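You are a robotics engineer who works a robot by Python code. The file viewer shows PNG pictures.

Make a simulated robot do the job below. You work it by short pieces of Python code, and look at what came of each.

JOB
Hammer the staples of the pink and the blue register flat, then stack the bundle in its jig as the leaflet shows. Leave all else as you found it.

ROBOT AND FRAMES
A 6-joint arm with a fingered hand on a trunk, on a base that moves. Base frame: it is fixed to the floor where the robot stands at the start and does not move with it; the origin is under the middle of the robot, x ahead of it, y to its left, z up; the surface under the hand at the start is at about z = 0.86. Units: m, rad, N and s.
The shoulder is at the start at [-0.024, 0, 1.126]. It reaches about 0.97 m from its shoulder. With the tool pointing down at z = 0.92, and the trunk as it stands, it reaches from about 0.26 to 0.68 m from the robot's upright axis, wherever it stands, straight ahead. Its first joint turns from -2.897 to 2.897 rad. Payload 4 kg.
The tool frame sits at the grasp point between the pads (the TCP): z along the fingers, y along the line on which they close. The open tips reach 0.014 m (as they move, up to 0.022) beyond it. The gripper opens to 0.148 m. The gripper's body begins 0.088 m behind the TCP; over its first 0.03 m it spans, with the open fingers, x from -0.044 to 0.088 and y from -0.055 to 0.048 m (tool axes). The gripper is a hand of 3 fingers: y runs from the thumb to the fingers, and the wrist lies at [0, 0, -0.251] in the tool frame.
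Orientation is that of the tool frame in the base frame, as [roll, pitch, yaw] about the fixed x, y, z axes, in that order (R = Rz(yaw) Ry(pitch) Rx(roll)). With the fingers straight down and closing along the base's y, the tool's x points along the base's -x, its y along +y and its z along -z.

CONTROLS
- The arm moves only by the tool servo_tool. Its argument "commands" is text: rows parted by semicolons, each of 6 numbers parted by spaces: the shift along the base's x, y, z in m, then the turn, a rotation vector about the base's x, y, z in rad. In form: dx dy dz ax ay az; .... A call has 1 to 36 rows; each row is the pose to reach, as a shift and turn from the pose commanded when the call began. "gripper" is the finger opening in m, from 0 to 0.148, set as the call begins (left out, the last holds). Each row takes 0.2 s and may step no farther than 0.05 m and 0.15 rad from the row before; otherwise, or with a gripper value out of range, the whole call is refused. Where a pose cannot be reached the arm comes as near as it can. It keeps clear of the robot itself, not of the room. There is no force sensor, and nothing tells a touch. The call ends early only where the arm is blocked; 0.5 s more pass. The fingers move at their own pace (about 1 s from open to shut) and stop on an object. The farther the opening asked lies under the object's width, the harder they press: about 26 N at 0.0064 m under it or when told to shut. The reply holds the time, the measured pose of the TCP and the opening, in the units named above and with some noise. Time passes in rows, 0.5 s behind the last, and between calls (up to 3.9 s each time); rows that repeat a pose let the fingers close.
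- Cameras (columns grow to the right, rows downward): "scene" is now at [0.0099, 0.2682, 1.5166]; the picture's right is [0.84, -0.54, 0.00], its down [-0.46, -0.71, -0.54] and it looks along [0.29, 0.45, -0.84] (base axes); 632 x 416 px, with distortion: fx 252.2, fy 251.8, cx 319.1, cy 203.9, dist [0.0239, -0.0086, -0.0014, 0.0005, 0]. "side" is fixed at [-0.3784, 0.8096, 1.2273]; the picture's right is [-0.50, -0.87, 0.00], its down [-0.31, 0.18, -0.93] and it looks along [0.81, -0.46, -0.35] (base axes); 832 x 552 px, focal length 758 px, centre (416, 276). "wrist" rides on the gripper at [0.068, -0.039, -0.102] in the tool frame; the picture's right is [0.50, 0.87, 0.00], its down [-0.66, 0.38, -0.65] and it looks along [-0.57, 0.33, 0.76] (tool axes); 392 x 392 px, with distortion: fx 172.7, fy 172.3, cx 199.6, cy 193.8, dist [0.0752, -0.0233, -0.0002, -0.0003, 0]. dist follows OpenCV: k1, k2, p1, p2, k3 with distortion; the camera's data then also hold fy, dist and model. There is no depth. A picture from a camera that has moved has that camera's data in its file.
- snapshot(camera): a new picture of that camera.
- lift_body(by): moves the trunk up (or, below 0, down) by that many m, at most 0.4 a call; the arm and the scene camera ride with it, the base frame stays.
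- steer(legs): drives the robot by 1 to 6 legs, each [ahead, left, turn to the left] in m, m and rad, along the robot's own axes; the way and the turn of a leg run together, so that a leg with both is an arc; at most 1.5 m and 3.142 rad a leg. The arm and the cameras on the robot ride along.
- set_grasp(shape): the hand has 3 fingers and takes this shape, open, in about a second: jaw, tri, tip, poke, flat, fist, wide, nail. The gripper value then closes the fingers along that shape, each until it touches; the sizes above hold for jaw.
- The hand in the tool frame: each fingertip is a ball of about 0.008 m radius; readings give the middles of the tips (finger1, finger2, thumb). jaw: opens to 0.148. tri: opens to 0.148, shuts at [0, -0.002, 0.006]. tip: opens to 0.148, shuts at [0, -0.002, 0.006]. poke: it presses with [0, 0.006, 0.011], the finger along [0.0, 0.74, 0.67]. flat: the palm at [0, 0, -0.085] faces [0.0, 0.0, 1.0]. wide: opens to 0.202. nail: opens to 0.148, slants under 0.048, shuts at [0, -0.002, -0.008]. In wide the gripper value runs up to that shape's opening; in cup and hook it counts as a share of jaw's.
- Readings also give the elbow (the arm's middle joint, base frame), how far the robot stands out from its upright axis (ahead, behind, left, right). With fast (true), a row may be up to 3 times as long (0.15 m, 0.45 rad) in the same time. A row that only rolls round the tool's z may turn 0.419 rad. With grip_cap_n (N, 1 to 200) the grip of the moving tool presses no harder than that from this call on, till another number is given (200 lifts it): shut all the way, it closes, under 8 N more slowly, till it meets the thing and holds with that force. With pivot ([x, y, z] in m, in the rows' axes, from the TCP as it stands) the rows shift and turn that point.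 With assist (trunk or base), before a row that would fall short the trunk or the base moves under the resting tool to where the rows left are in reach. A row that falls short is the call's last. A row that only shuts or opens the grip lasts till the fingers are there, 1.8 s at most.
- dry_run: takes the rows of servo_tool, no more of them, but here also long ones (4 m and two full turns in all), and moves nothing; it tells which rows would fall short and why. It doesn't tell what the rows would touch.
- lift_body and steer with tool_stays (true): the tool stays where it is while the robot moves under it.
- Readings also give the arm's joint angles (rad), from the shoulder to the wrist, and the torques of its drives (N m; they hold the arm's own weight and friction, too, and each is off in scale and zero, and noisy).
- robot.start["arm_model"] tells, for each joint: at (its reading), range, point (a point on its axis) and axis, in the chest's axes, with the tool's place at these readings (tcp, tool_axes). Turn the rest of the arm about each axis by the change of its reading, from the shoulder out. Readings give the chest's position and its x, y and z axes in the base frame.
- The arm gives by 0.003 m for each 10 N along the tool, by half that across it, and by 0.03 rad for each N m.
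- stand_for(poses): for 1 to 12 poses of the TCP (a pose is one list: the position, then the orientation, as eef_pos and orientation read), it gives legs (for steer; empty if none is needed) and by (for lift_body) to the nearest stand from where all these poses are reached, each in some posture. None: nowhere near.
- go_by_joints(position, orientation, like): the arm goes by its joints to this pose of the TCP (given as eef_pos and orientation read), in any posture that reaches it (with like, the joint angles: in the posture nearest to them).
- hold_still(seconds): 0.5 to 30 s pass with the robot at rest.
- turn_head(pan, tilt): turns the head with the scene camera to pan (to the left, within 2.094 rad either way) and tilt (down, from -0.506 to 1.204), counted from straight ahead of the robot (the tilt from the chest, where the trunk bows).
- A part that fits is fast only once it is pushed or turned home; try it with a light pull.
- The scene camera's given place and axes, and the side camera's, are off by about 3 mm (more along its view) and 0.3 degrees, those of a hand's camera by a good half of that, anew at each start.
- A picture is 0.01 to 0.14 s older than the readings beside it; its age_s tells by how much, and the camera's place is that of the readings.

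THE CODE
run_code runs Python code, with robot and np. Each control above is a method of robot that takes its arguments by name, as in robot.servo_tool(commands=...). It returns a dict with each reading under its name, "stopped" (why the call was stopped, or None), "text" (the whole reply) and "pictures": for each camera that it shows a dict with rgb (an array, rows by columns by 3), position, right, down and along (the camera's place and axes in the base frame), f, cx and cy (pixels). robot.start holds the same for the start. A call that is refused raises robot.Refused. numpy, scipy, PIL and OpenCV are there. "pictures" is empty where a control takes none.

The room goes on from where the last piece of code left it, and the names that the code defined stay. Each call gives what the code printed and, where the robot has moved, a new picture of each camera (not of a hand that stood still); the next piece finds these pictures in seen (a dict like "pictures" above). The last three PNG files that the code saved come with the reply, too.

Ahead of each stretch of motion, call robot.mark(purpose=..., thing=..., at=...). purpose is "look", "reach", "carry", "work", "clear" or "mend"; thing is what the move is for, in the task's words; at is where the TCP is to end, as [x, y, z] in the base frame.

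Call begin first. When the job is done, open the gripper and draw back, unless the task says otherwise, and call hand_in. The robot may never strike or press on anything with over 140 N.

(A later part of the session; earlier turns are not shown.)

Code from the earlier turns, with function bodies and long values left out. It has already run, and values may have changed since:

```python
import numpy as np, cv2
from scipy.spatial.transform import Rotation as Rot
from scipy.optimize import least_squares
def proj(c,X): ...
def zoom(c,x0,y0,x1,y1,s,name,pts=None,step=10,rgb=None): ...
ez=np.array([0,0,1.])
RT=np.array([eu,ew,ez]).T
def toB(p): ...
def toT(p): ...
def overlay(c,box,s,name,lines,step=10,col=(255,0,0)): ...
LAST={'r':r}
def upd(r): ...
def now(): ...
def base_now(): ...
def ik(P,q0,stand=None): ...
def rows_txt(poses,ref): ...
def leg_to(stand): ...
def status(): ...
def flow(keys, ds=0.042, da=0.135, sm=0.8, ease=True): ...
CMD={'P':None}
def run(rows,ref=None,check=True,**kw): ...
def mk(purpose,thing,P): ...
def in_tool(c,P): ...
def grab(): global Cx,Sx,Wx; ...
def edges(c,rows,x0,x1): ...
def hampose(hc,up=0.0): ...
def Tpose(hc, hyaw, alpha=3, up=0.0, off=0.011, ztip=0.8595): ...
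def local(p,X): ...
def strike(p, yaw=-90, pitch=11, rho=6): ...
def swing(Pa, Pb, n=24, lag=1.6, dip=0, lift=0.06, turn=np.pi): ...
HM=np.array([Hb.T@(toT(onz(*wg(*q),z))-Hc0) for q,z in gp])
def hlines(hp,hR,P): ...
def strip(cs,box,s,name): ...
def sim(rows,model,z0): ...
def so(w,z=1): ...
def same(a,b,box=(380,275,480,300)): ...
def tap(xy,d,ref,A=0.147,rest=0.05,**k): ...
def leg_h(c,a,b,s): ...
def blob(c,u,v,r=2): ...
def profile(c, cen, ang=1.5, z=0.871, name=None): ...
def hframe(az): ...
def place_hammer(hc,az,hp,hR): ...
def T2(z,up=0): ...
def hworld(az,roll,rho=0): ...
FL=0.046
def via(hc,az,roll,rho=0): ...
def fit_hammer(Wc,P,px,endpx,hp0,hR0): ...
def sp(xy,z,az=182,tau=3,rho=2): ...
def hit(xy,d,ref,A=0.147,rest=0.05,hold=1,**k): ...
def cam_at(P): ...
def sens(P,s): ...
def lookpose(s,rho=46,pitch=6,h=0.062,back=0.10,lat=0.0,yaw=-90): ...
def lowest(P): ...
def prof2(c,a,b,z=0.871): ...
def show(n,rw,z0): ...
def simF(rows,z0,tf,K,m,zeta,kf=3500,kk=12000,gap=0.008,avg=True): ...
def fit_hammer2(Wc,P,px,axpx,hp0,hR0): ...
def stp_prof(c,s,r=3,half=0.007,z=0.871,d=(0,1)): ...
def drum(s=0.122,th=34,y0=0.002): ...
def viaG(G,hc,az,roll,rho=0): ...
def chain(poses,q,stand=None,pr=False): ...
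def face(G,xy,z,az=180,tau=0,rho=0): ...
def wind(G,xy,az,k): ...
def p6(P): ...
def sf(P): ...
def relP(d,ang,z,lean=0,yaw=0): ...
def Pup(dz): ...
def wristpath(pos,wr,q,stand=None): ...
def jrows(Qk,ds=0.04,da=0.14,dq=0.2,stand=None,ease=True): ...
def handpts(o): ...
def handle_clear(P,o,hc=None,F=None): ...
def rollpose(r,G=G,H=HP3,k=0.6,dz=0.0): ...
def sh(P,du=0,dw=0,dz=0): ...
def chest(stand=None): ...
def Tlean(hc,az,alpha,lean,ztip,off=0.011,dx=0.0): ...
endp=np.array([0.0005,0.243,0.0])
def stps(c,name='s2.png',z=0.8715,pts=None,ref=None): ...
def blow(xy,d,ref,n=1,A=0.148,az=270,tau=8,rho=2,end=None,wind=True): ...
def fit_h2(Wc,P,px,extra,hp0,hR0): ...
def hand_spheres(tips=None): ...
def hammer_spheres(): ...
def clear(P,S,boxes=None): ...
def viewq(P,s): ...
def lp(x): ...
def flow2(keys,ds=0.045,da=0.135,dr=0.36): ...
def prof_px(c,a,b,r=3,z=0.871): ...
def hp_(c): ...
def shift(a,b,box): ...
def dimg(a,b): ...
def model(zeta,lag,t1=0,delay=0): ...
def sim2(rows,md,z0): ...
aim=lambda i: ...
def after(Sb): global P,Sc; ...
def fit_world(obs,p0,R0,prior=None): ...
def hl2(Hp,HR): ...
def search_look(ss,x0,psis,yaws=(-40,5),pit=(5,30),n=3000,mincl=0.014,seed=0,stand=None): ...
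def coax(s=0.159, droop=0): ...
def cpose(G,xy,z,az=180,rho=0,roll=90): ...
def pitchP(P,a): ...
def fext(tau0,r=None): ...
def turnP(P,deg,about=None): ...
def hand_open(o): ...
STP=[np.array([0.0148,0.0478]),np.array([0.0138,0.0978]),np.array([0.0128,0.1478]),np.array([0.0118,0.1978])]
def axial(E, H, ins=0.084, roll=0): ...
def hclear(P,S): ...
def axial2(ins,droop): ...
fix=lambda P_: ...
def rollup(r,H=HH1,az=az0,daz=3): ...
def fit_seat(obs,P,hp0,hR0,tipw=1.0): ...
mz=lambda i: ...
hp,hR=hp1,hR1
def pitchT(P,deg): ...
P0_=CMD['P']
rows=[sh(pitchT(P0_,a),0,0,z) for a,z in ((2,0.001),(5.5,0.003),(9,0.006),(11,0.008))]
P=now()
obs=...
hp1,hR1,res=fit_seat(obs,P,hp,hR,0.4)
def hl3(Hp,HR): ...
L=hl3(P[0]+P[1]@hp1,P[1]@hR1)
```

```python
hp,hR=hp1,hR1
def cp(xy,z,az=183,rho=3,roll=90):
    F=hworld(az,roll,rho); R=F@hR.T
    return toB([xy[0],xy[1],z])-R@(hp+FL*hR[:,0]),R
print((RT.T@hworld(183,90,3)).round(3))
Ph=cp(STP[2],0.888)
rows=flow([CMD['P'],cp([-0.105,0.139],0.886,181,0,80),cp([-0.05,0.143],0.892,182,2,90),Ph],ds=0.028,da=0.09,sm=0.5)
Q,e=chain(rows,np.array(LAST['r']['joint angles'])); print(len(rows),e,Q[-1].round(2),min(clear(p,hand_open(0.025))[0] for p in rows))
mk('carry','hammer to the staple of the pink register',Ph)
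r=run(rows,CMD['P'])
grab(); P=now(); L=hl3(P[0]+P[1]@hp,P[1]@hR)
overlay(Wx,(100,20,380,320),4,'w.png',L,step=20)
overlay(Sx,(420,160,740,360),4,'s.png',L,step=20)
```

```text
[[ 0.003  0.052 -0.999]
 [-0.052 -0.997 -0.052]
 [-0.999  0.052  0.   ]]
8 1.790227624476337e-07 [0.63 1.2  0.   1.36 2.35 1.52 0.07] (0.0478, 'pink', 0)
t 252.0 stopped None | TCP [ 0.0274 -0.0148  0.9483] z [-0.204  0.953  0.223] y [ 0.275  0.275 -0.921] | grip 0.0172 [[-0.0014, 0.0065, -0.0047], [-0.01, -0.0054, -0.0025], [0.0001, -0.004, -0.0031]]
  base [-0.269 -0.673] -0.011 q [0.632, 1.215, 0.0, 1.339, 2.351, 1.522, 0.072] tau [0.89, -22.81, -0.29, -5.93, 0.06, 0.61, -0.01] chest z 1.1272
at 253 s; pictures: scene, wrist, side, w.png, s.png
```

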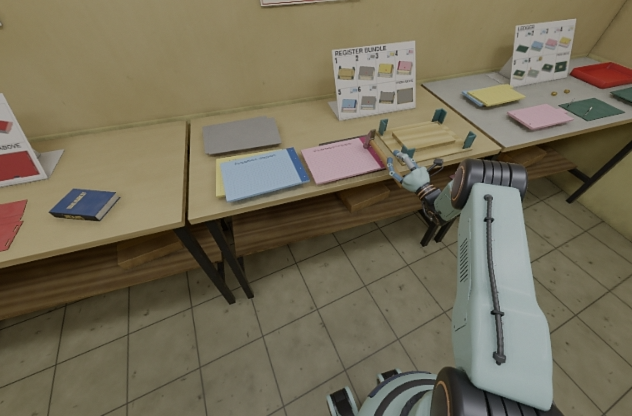

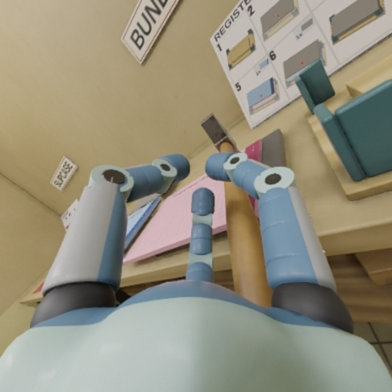

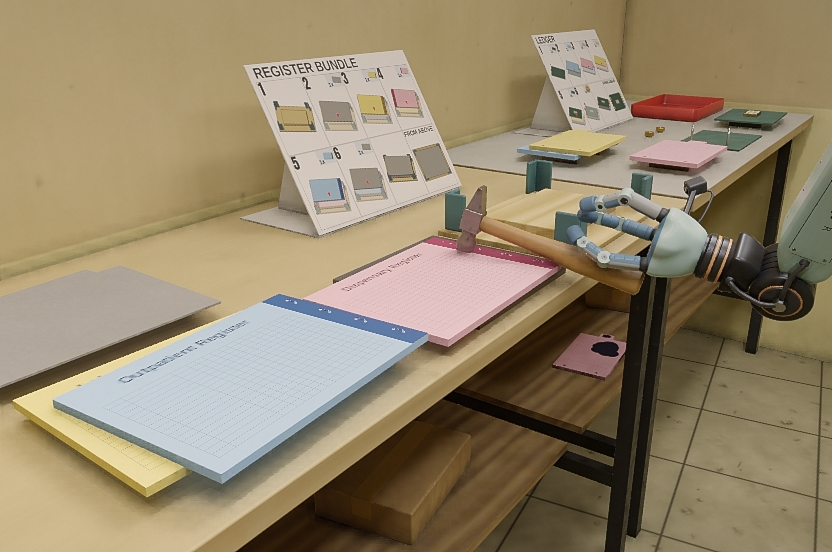

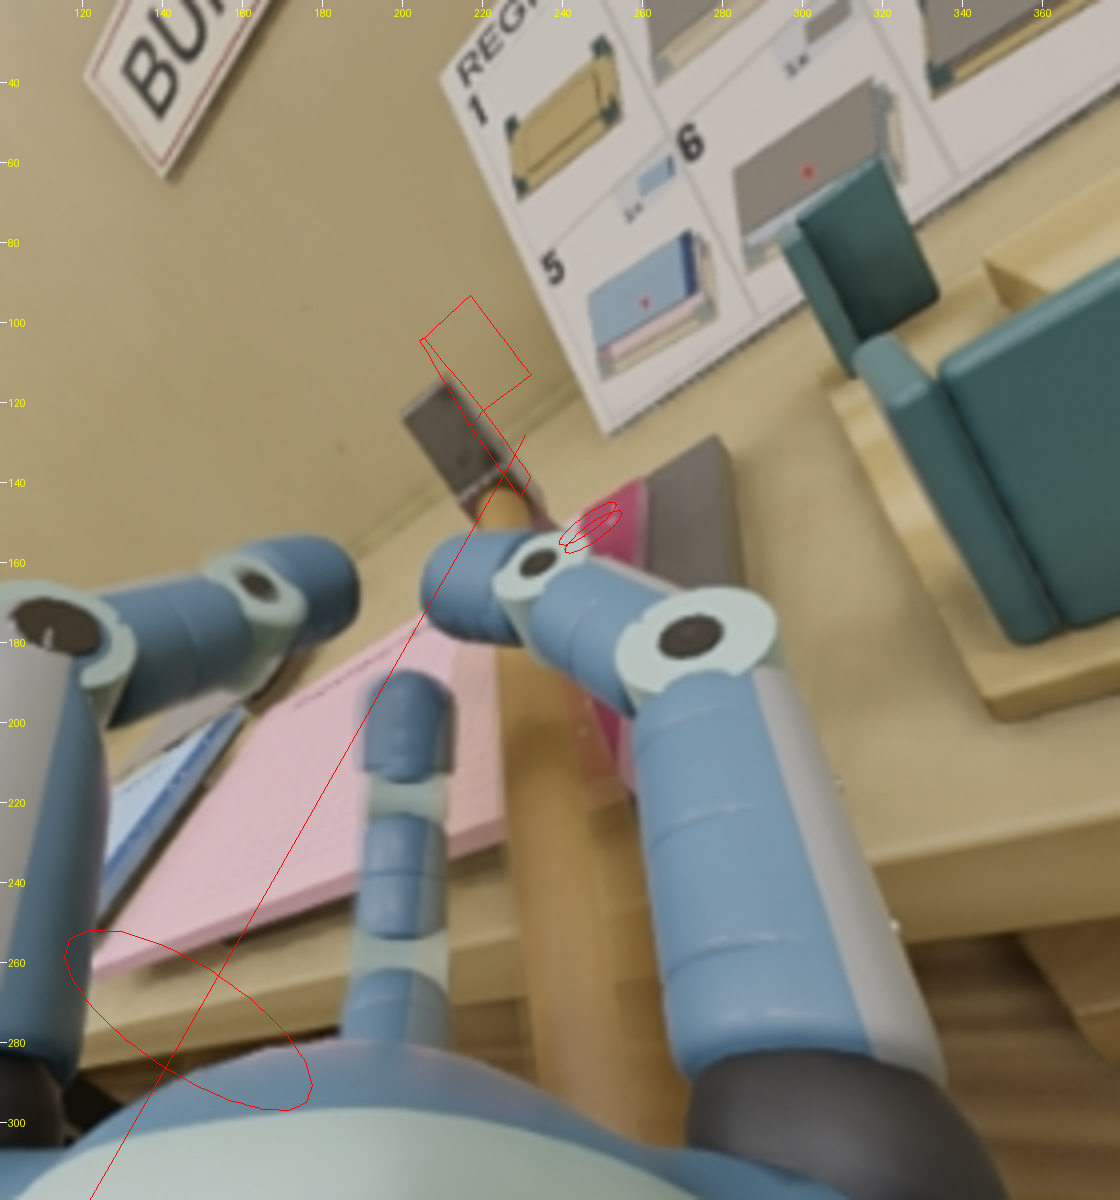

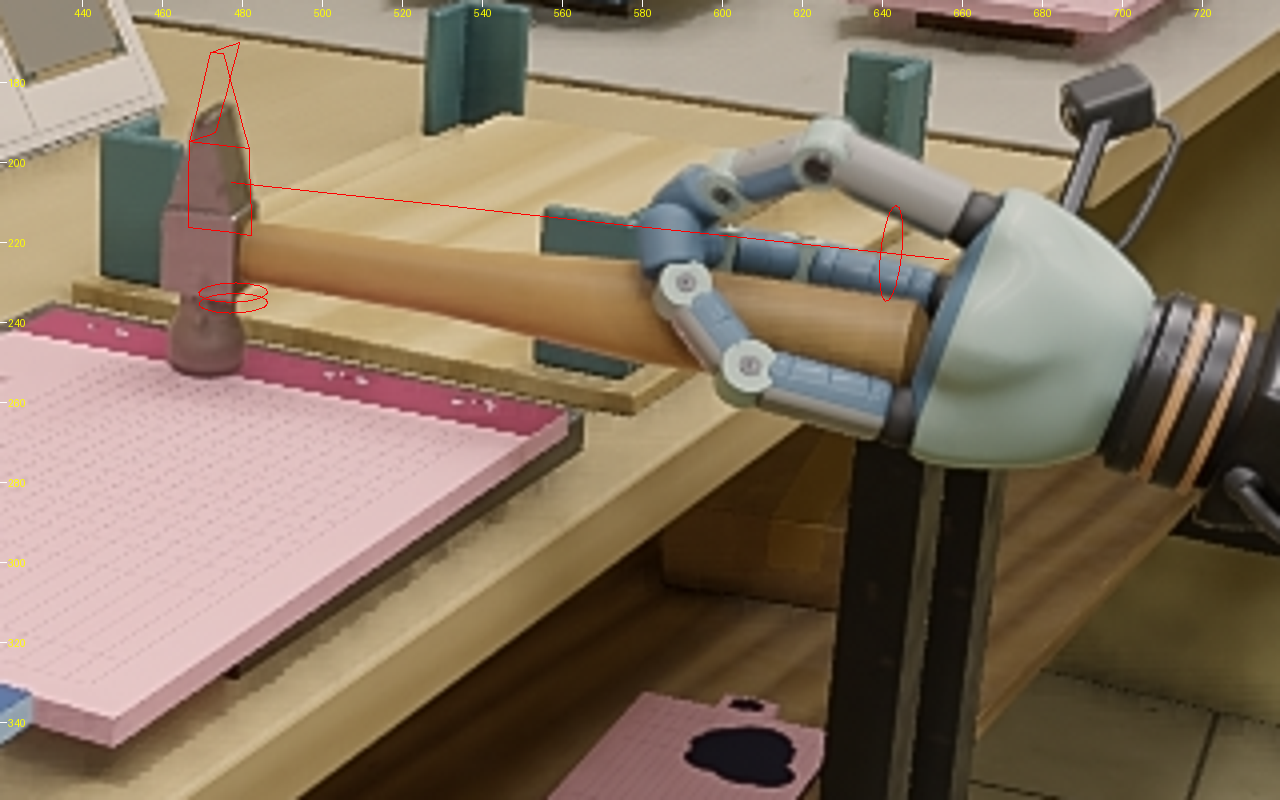

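```python
grab()
zoom(Sx,420,160,740,360,4,'s.png',step=20); zoom(Wx,100,60,380,360,4,'w.png',step=20); zoom(Cx,320,110,440,220,9,'c.png')
```

```text
at 253 s; pictures: s.png, w.png, c.png
```

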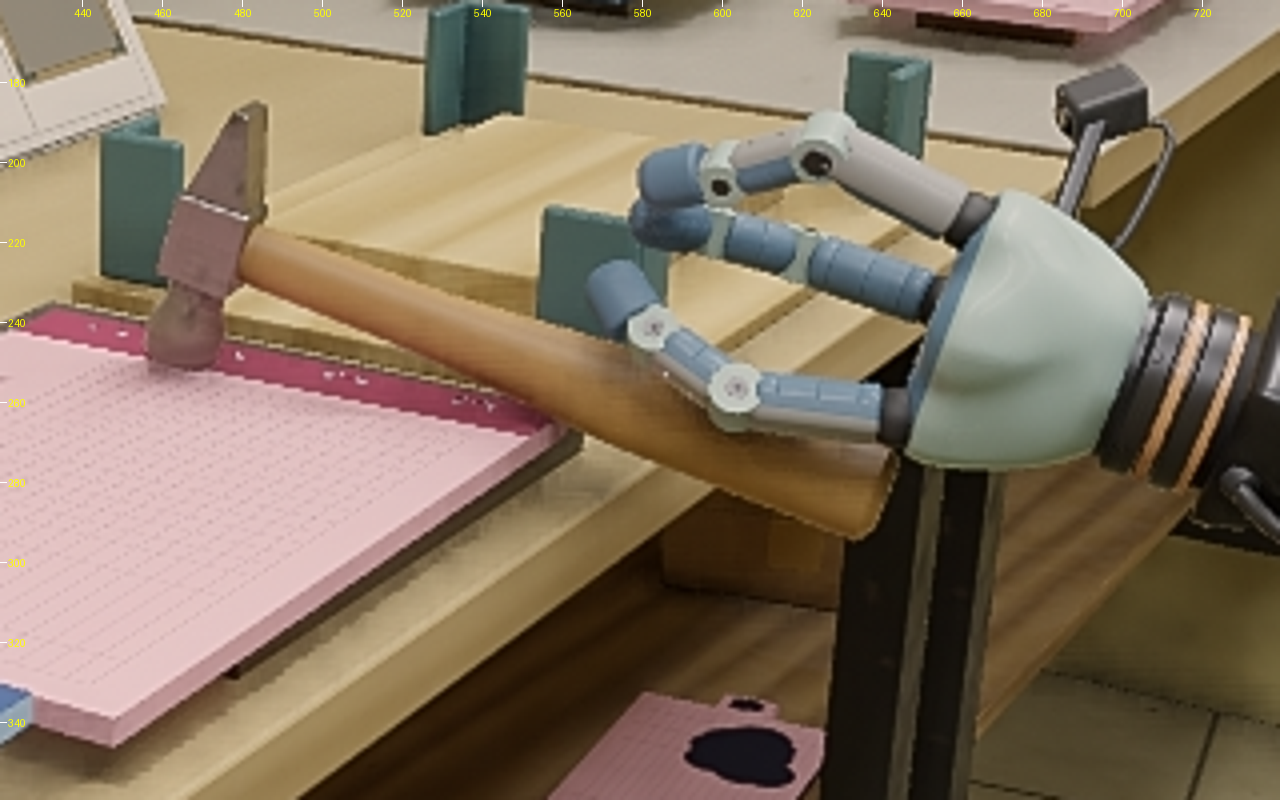

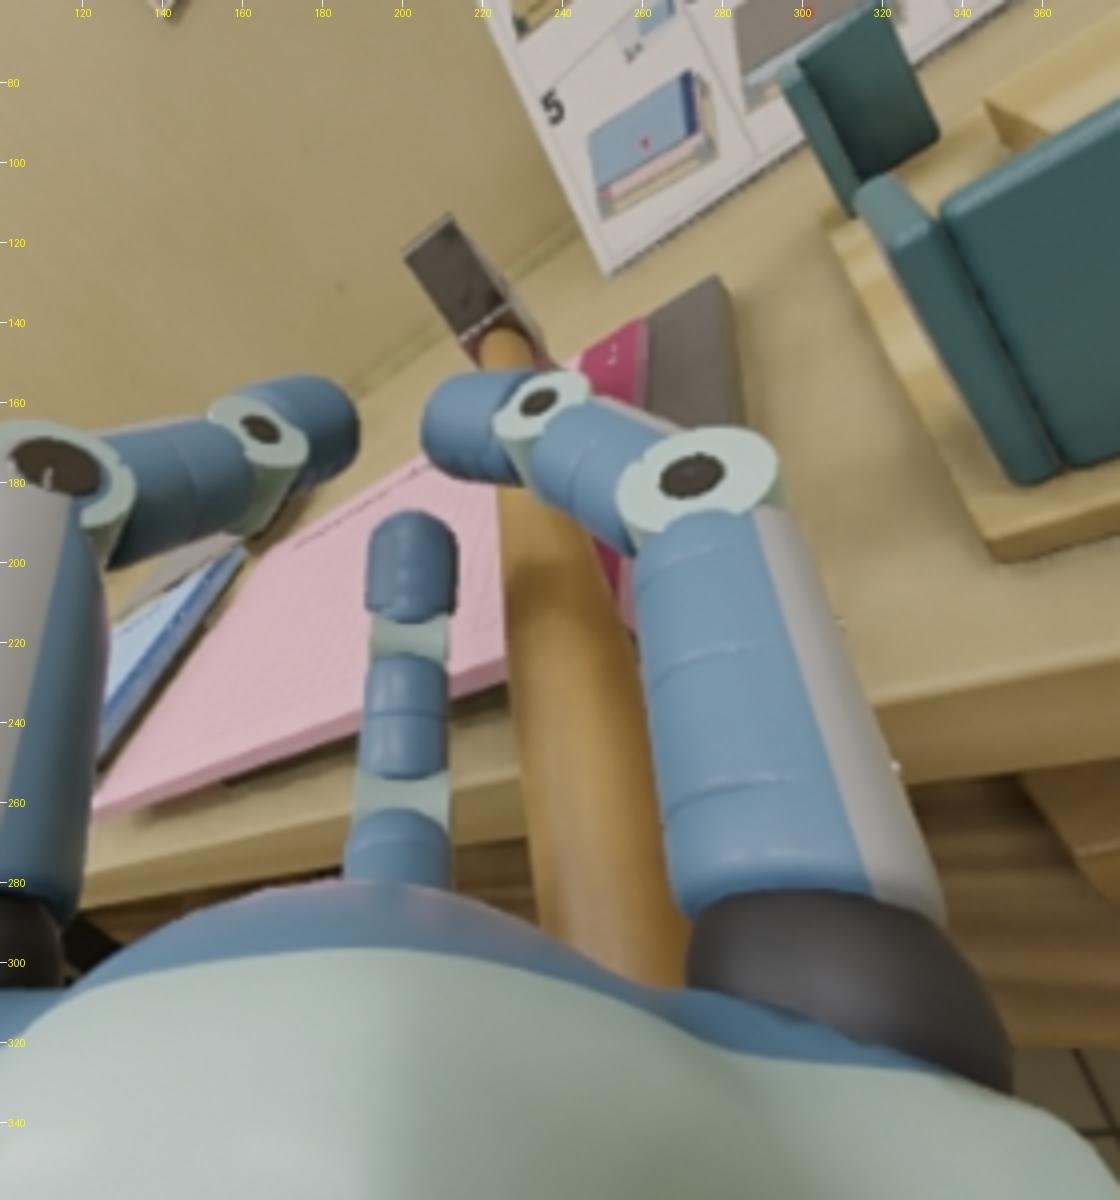

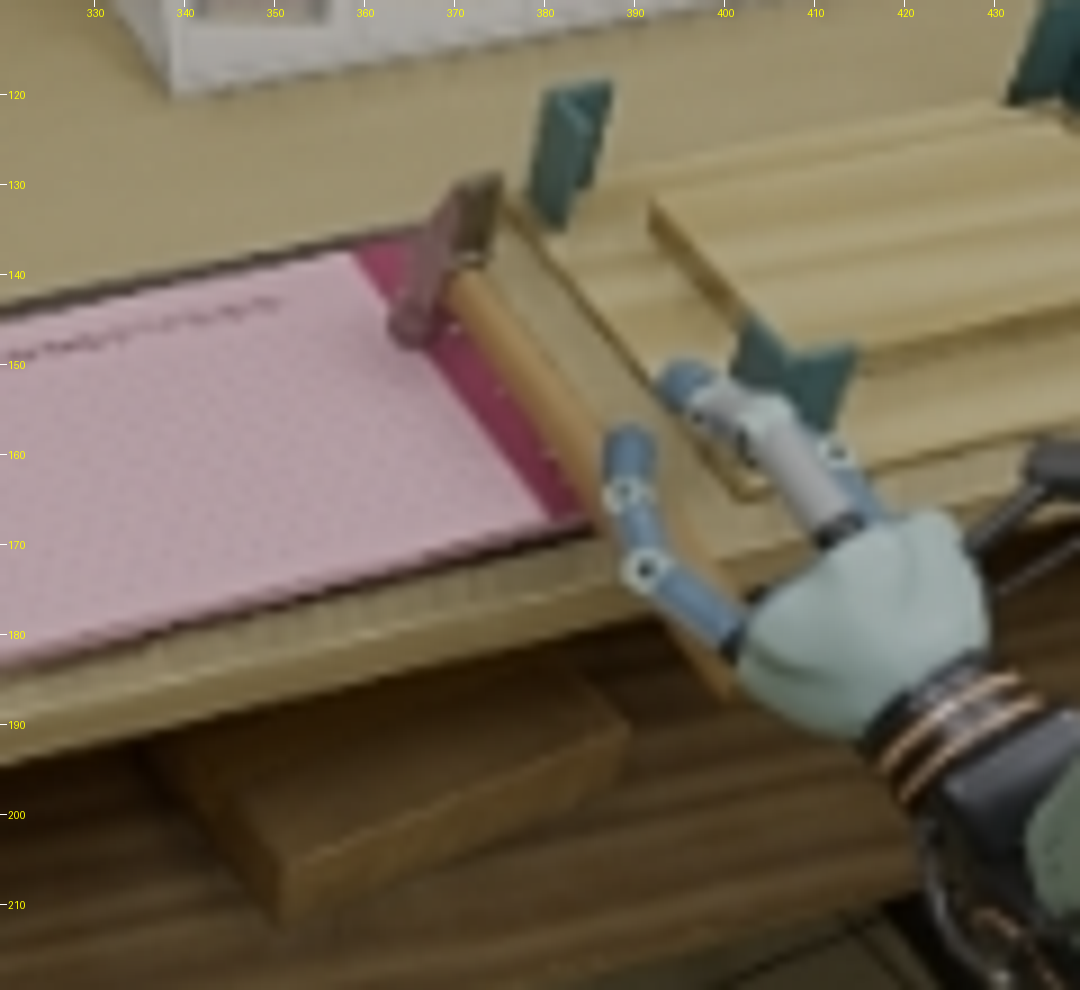

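```python
obs=[(Wx,mz(5),(212.5,113.3),1),(Wx,HM[5],(200.5,124),1),(Wx,mz(1),(227.5,135),1),(Wx,HM[1],(214.5,145),1),
 (Sx,HM[0],(465.5,208.8),1),(Sx,HM[1],(482.3,214.3),1),(Sx,HM[2],(476,235.5),1),(Sx,HM[3],(459.5,228.3),1),(Sx,HM[4],(478.5,188),1),(Sx,mz(5),(486.8,186.5),1),(Sx,(FL,0,0),(465.5,249),.7),(Sx,endp,(640.5,283),1),
 (Cx,(FL,0,0),(365.5,147),.7),(Cx,(-0.049,0,0),(373,129.5),.7),(Cx,endp,(402.5,185),.3)]
Hp,HR,res=fit_world(obs,toB([0.0,0.14,0.917]),hworld(185,90,-13)); print(toT(Hp).round(4),(RT.T@HR).round(3),res,toT(Hp+FL*HR[:,0]).round(4),toT(Hp+0.243*HR[:,1]).round(4))
overlay(Sx,(420,160,740,360),4,'s.png',hl3(Hp,HR),step=20); overlay(Cx,(320,110,440,220),9,'c.png',hl3(Hp,HR))
```

```text
[-0.0036  0.1464  0.921 ] [[-0.079  0.172 -0.982]
 [ 0.223 -0.957 -0.186]
 [-0.972 -0.234  0.038]] [ 0.7  1.9  0.7  1.2 -0.2  1.7  0.8  0.4  0.8 -1.3 -0.5 -0.8  0.4 -1.4
  0.6 -0.6 -0.  -0.2  0.2 -0.4 -0.4 -0.4 -1.2 -0.9  0.2 -0.1  0.1  0.3
  0.4  0.1] [-0.0073  0.1567  0.8763] [ 0.0382 -0.0861  0.8642]
at 253 s; pictures: s.png, c.png
```

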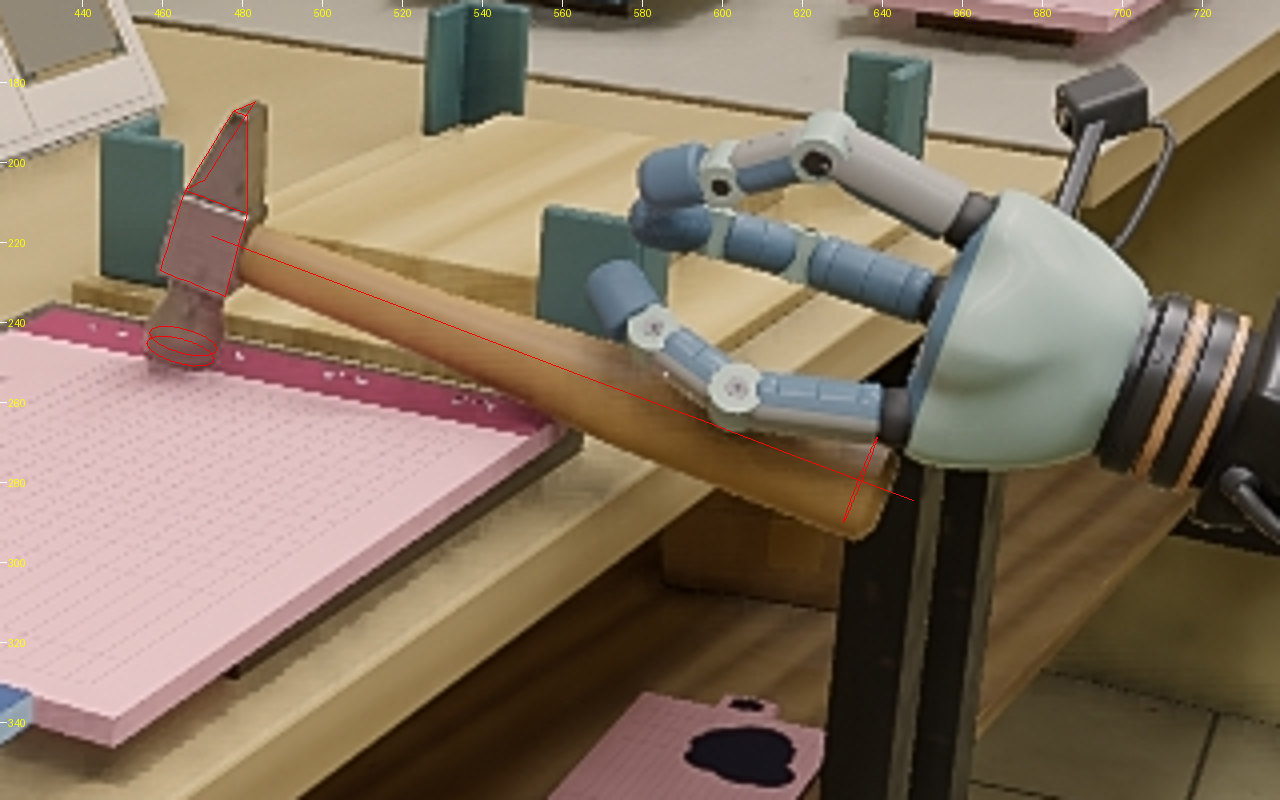

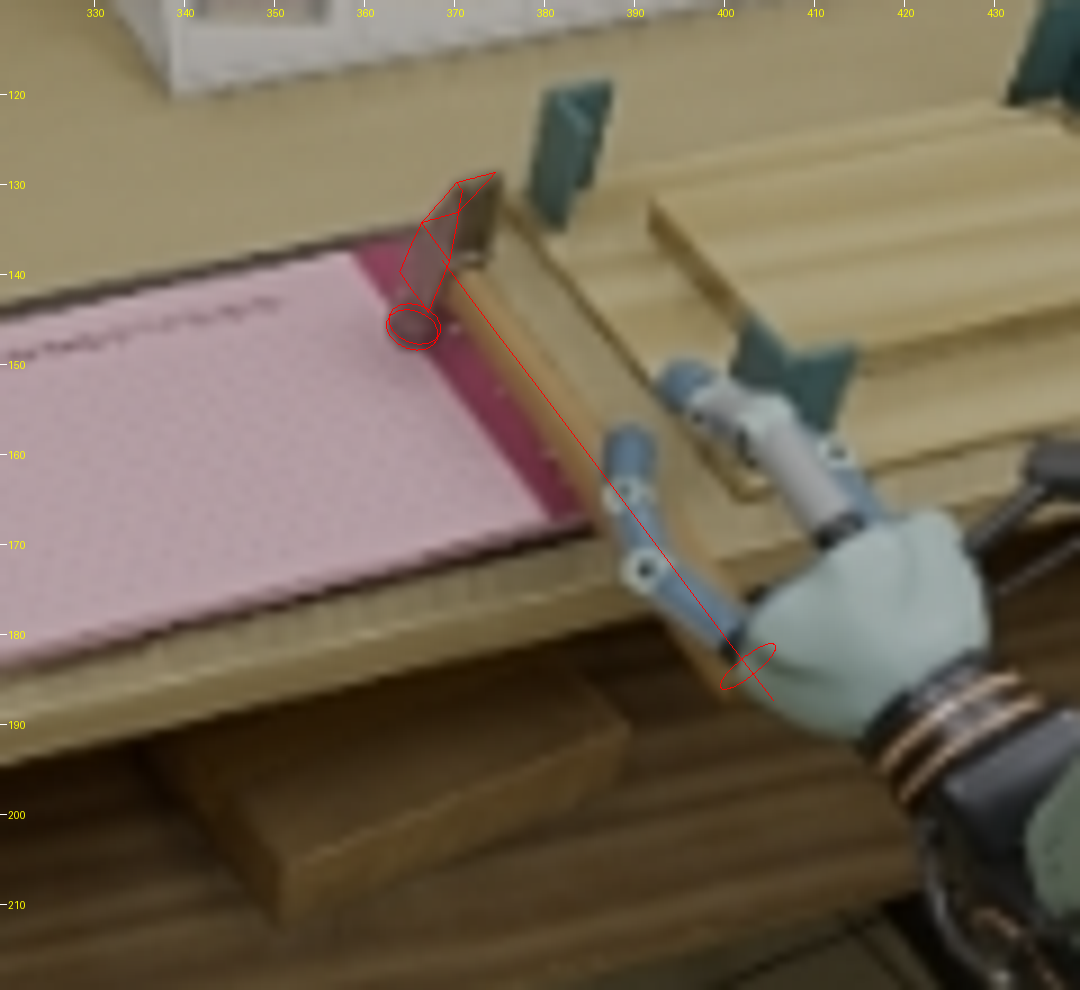

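```python
def HDpose(Hp,HR,xh=-0.006,yc=0.005,rel=10):
    a=np.radians(rel); z=HR[:,0]*np.cos(a)+HR[:,1]*np.sin(a); y=HR[:,1]*np.cos(a)-HR[:,0]*np.sin(a)
    c=Hp+HR[:,0]*xh+y*yc
    return c-z*0.005,np.array([np.cross(y,z),y,z]).T
Gd=HDpose(Hp-ez*0.001,HR); print(toT(Gd[0]).round(4),(RT.T@Gd[1]).round(3))
stA=(-0.20,-0.385,0.0); bT=toT(base_now()[0]); print(ik(Gd,np.array([0.3,0.6,0,1.5,0,1.0,2.5]),stA))
Pend=sh(Gd,-(stA[0]-bT[0]),-(stA[1]-bT[1]),0.095)
qn=np.array(LAST['r']['joint angles']); q0=ik(CMD['P'],qn)[0]
qe,e=ik(Pend,np.array([0.3,0.6,0,1.5,0.1,0.9,2.6])); print(qe.round(2),e)
pk=np.array([toT(CMD['P'][0]),[0.022,-0.03,0.985],[-0.01,-0.075,1.015],[-0.05,-0.115,1.025],toT(Pend[0])])
wr=np.array([q0[4:],[2.25,1.35,0.15],[1.7,0.85,0.8],[0.8,0.7,1.85],qe[4:]])
_,Qk=wristpath(pk,wr,q0); Qk[0]=q0; Qk[-1]=qe
rows,Q=jrows(Qk,ds=0.045,da=0.143,dq=0.24)
HE=toT(Hp+0.243*HR[:,1]); HH0=toT(Hp); H5=hand_open(0.06)
print(len(rows))
for P_,q in zip(rows,Q): print(toT(P_[0]).round(3),(RT.T@P_[1][:,2]).round(2),q.round(2),hclear(P_,hand_open(0.016)),hclear(P_,H5))
print(robot.dry_run(commands=rows_txt(rows,CMD['P']))['text'])
```

```text
[-0.002   0.1399  0.9305] [[ 0.982  0.183 -0.048]
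 [ 0.186 -0.981  0.053]
 [-0.038 -0.061 -0.997]]
(array([0.38959044, 0.63456553, 0.        , 1.49459284, 0.1519213 ,
       0.86289055, 2.47685268]), np.float64(2.8199146744768955e-07))
[0.39 0.51 0.   1.41 0.13 1.06 2.5 ] 2.8193119040876927e-07
15
[ 0.027 -0.021  0.963] [-0.2   0.97  0.15] [0.65 1.11 0.   1.45 2.32 1.46 0.09] 0.029 0.029
[ 0.02  -0.03   0.989] [-0.21  0.98  0.02] [0.66 0.96 0.   1.57 2.24 1.33 0.16] 0.063 0.061
[ 0.008 -0.034  1.003] [-0.24  0.96 -0.11] [0.66 0.86 0.   1.63 2.13 1.2  0.27] 0.088 0.082
[-0.    -0.043  1.008] [-0.25  0.94 -0.24] [0.66 0.77 0.   1.67 2.03 1.08 0.4 ] 0.097 0.089
[-0.005 -0.056  1.01 ] [-0.25  0.9  -0.36] [0.66 0.7  0.   1.7  1.9  0.97 0.55] 0.102 0.092
[-0.009 -0.071  1.013] [-0.25  0.85 -0.47] [0.66 0.63 0.   1.72 1.75 0.87 0.74] 0.109 0.098
[-0.016 -0.085  1.02 ] [-0.25  0.78 -0.57] [0.66 0.57 0.   1.72 1.56 0.81 0.97] 0.119 0.107
[-0.027 -0.095  1.025] [-0.25  0.71 -0.66] [0.64 0.52 0.   1.71 1.37 0.76 1.2 ] 0.13 0.117
[-0.037 -0.102  1.029] [-0.24  0.64 -0.73] [0.6  0.48 0.   1.7  1.17 0.73 1.43] 0.139 0.125
[-0.046 -0.109  1.029] [-0.21  0.56 -0.8 ] [0.57 0.46 0.   1.68 0.97 0.71 1.66] 0.145 0.131
[-0.051 -0.117  1.024] [-0.17  0.48 -0.86] [0.53 0.45 0.   1.65 0.76 0.7  1.89] 0.145 0.132
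[-0.061 -0.123  1.021] [-0.15  0.36 -0.92] [0.49 0.46 0.   1.59 0.53 0.77 2.12] 0.15 0.138
[-0.07  -0.132  1.023] [-0.12  0.24 -0.96] [0.44 0.48 0.   1.52 0.35 0.89 2.3 ] 0.159 0.148
[-0.072 -0.143  1.025] [-0.08  0.11 -0.99] [0.4  0.5  0.   1.44 0.19 1.01 2.45] 0.166 0.157
[-0.071 -0.148  1.025] [-0.05  0.05 -1.  ] [0.39 0.51 0.   1.41 0.13 1.06 2.5 ] 0.168 0.161
every row is in reach
fingertips at the last pose, as now bent (base frame): [[0.19, 0.15, 1.016], [0.167, 0.171, 1.014], [0.201, 0.174, 1.018]]
at 253 s; pictures: scene, wrist, side
```

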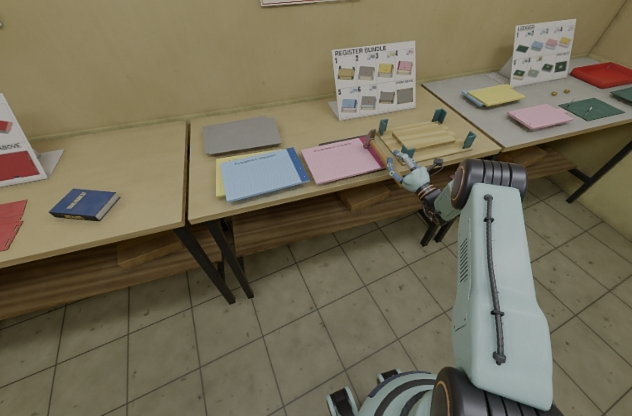

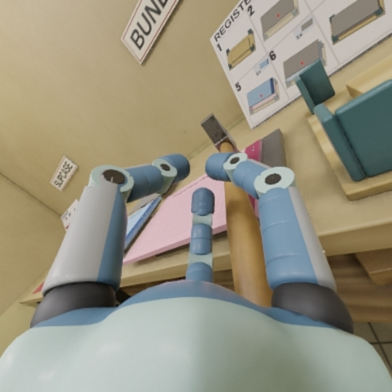

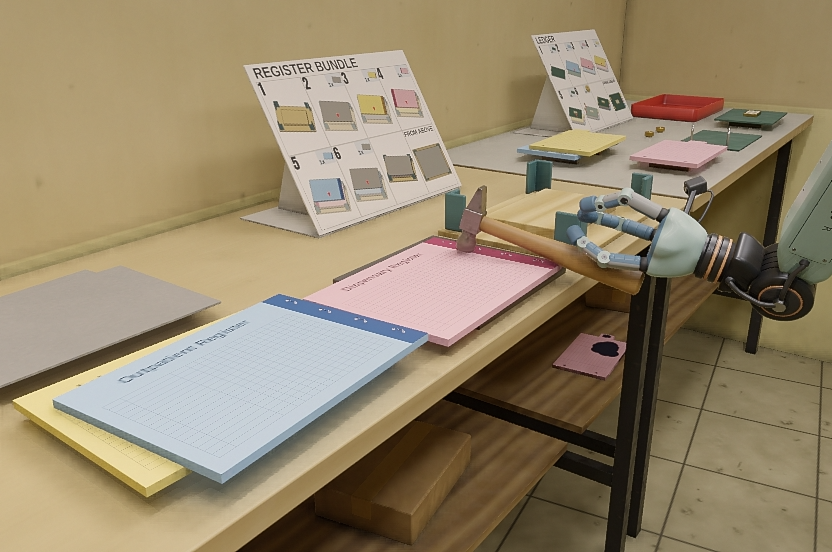

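```python
stA=(-0.12,-0.36,0.0); print(ik(Gd,np.array([0.3,0.6,0,1.5,0,1.0,2.5]),stA))
Pend=sh(Gd,-(stA[0]-bT[0]),-(stA[1]-bT[1]),0.09)
qe,e=ik(Pend,np.array([0.3,0.6,0,1.5,0.1,0.9,2.6])); print(qe.round(2),e)
pk=np.array([toT(CMD['P'][0]),[0.02,-0.032,0.985],[-0.03,-0.085,1.012],[-0.11,-0.14,1.022],toT(Pend[0])])
wr=np.array([q0[4:],[2.25,1.35,0.15],[1.7,0.85,0.8],[0.8,0.7,1.9],qe[4:]])
_,Qk=wristpath(pk,wr,q0); Qk[0]=q0; Qk[-1]=qe
rows,Q=jrows(Qk,ds=0.045,da=0.143,dq=0.24); print(len(rows),min(hclear(p,H5) for p in rows))
mk('mend','hammer',Gd)
r=run(rows,CMD['P'],gripper=0.06)
if r is not None and not r['stopped']:
    upd(robot.steer(legs=[leg_to(stA)])); status(); CMD['P']=now()
grab()
overlay(Wx,(60,40,340,320),4,'w.png',hl3(Hp,HR),step=20); overlay(Sx,(400,100,720,320),4,'s.png',hl3(Hp,HR),step=20)
```

```text
(array([0.26386181, 0.52251991, 0.        , 1.70419491, 0.1393296 ,
       0.75135147, 2.59873142]), np.float64(6.116733426015233e-07))
[0.26 0.39 0.   1.63 0.12 0.95 2.63] 3.197803895016449e-07
15 0.029
t 256.2 stopped None | TCP [-0.1491 -0.1716  1.017 ] z [-0.053  0.05  -0.997] y [ 0.184 -0.981 -0.059] | grip 0.0589 [[0.0331, 0.0191, 0.0061], [-0.0328, 0.0192, 0.0064], [0.0003, -0.0382, 0.006]]
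  base [-0.269 -0.673] -0.011 q [0.264, 0.403, 0.0, 1.625, 0.12, 0.953, 2.62] tau [0.95, -16.69, -0.36, -7.78, -0.05, -0.06, 0.02] chest z 1.1272
t 258.8 stopped None | TCP [-0.0077  0.1391  1.0177] z [-0.052  0.049 -0.997] y [ 0.196 -0.979 -0.059] | grip 0.0589 [[0.0331, 0.0191, 0.0061], [-0.0328, 0.0192, 0.0064], [0.0003, -0.0382, 0.006]]
  base [-0.122 -0.365] 0.003 q [0.264, 0.401, 0.0, 1.627, 0.122, 0.953, 2.618] tau [1.19, -16.68, -0.42, -7.45, -0.01, -0.13, -0.05] chest z 1.1293
at 259 s; pictures: scene, wrist, side, w.png, s.png
```

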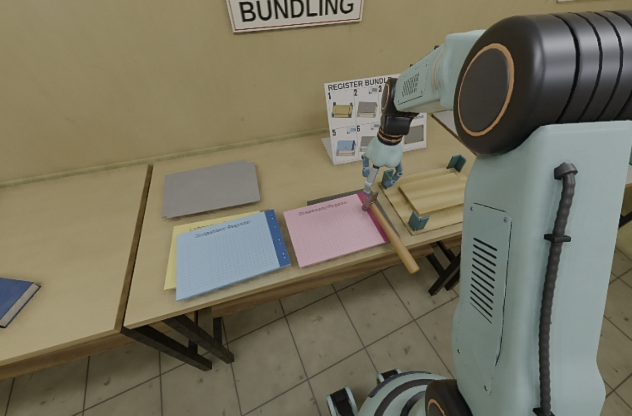

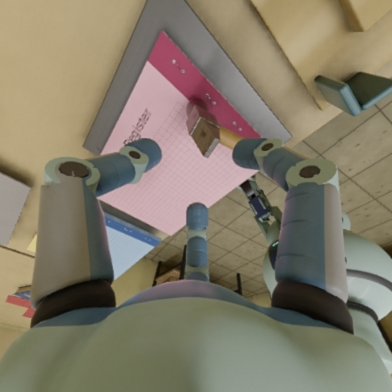

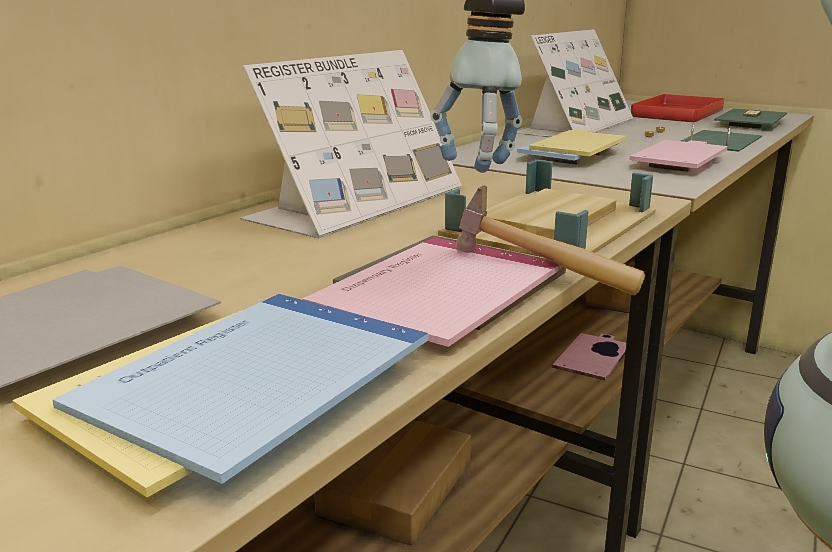

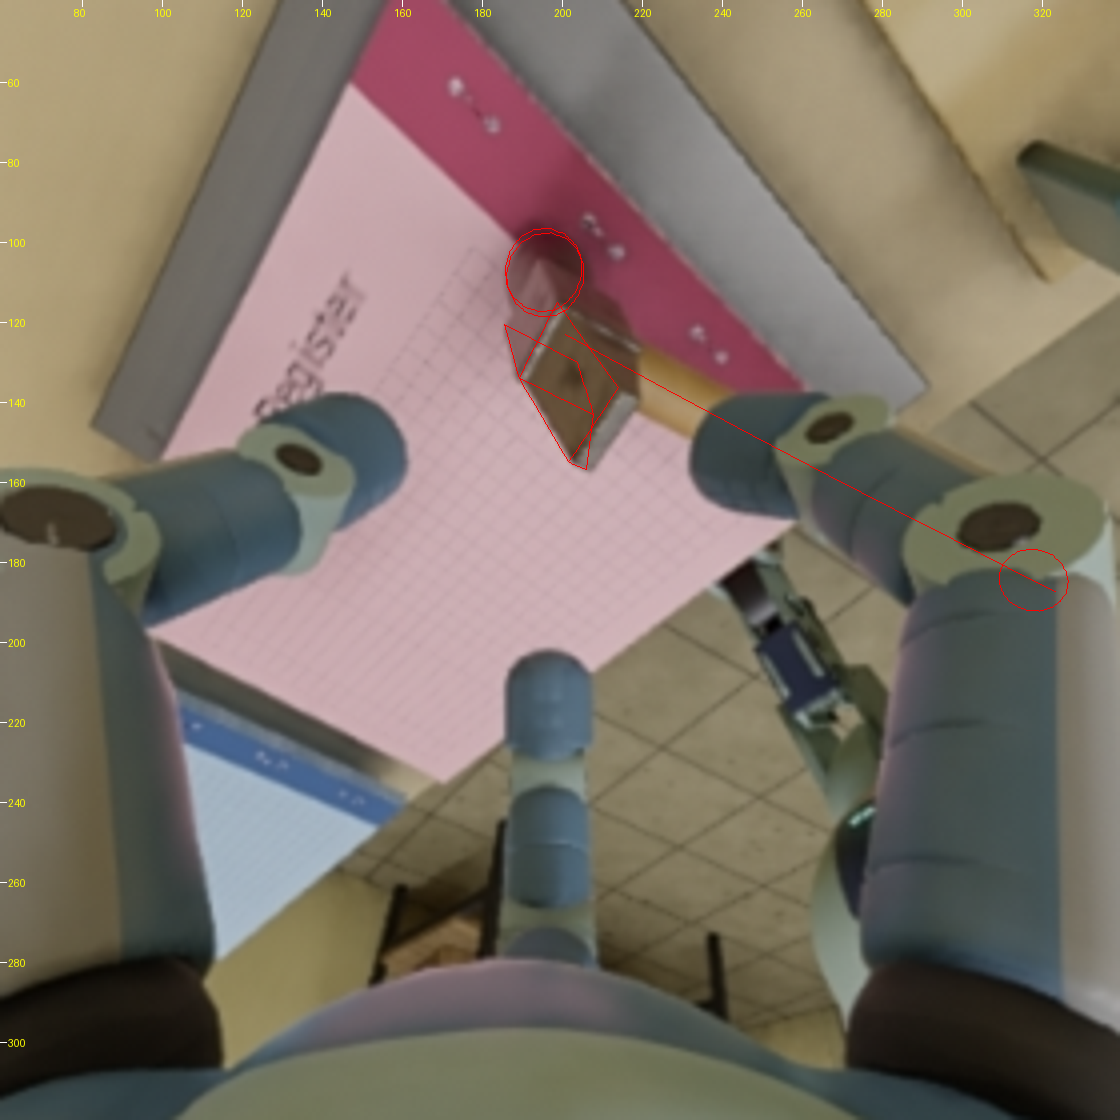

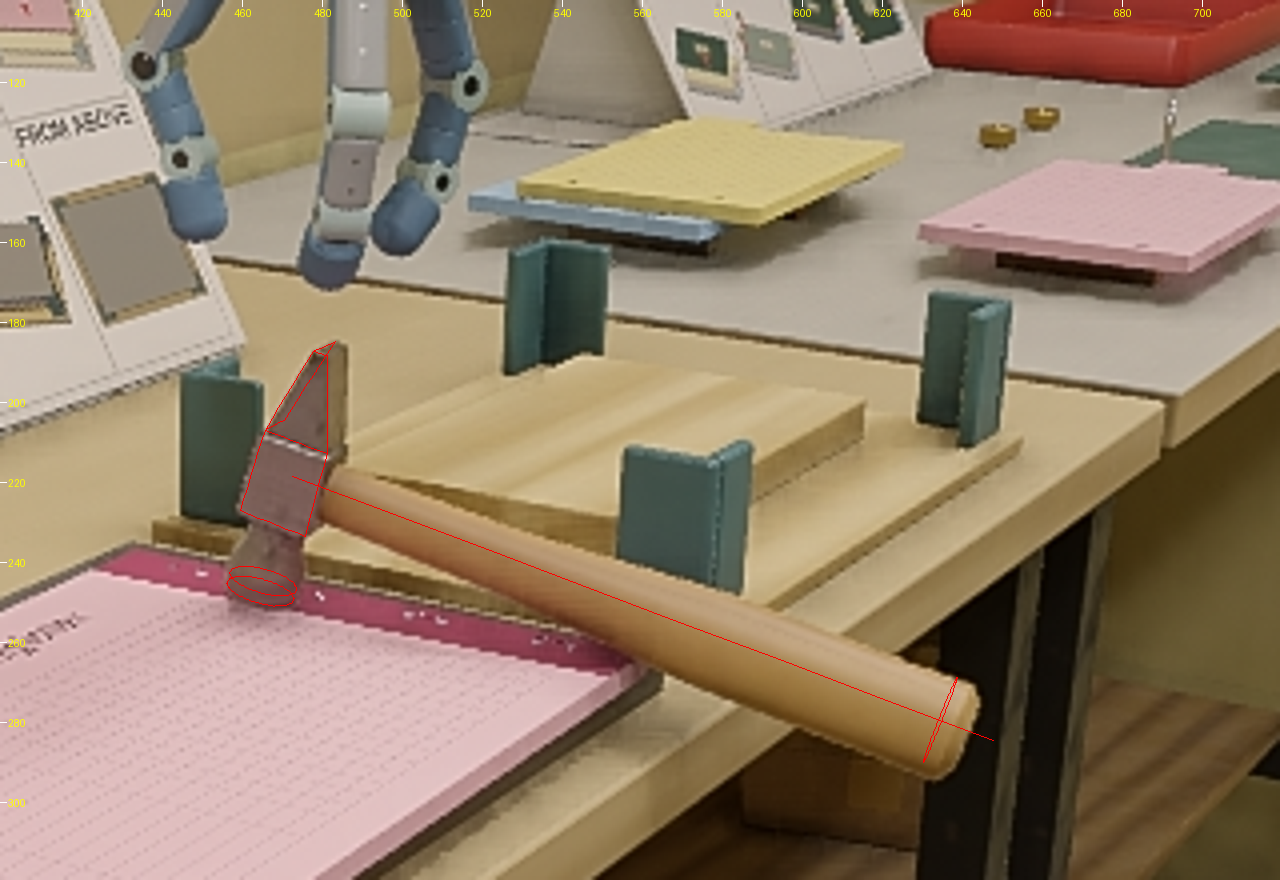

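```python
obs=[(Wx,HM[4],(202.5,156.3),1),(Wx,HM[5],(207,158.3),1),(Wx,HM[6],(216,137.5),1),(Wx,mz(5),(219.5,139.5),1),(Wx,HM[0],(190.3,135),1),(Wx,HM[7],(200.5,116.8),1),(Wx,mz(1),(220,127.5),1),
 (Sx,HM[0],(465.5,208.8),1),(Sx,HM[1],(482.3,214.3),1),(Sx,HM[2],(476,235.5),1),(Sx,HM[3],(459.5,228.3),1),(Sx,HM[4],(478.5,188),1),(Sx,mz(5),(486.8,186.5),1),(Sx,(FL,0,0),(465.5,249),.7),(Sx,endp,(639,283),1)]
Hp,HR,res=fit_world(obs,Hp,HR); print(toT(Hp).round(4),(RT.T@HR).round(3),res,toT(Hp+FL*HR[:,0]).round(4))
Gd=HDpose(Hp,HR); print(toT(Gd[0]).round(4))
Gc_=sh(Gd,0,-0.001,-0.0015)
rows=flow([CMD['P'],(Gc_[0]-Gc_[1][:,2]*0.055+Gc_[1][:,1]*0.003,Gc_[1]),Gc_],ds=0.028,sm=0.4)
r=run(rows,CMD['P'])
grab()
overlay(Wx,(100,80,340,320),4,'w.png',hl3(Hp,HR),step=20); overlay(Sx,(420,130,580,270),7,'s.png',hl3(Hp,HR),step=20)
P=now(); print([(HR.T@(P[0]+P[1]@np.array(t)-Hp)).round(4) for t in LAST['r']['fingertips']])
```

```text
[-0.0043  0.1455  0.9202] [[-0.087  0.161 -0.983]
 [ 0.221 -0.959 -0.176]
 [-0.971 -0.233  0.048]] [ 0.1 -0.5 -0.1 -0.5 -0.8 -0.1  0.   0.5 -0.1  0.  -0.7 -0.5 -0.6  0.5
  1.1 -0.7 -0.3 -0.2  0.6 -0.7  0.8  0.1  0.3  0.4  0.6  0.4 -0.2  0.1
  0.4  0.4] [-0.0082  0.1557  0.8755]
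[-0.0026  0.139   0.9307]
t 260.3 stopped None | TCP [-0.0014  0.1375  0.9299] z [-0.06   0.056 -0.997] y [ 0.175 -0.982 -0.065] | grip 0.0589 [[0.0331, 0.0191, 0.0061], [-0.0328, 0.0192, 0.0064], [0.0003, -0.0382, 0.006]]
  base [-0.122 -0.365] 0.003 q [0.271, 0.529, 0.0, 1.696, 0.155, 0.757, 2.588] tau [0.91, -18.38, -0.32, -6.35, 0.03, -0.15, -0.04] chest z 1.1292
[array([-0.0086,  0.0257, -0.034 ]), array([-0.0084,  0.0259,  0.0319]), array([ 0.0009, -0.0308, -0.0011])]
at 260 s; pictures: scene, wrist, side, w.png, s.png
```

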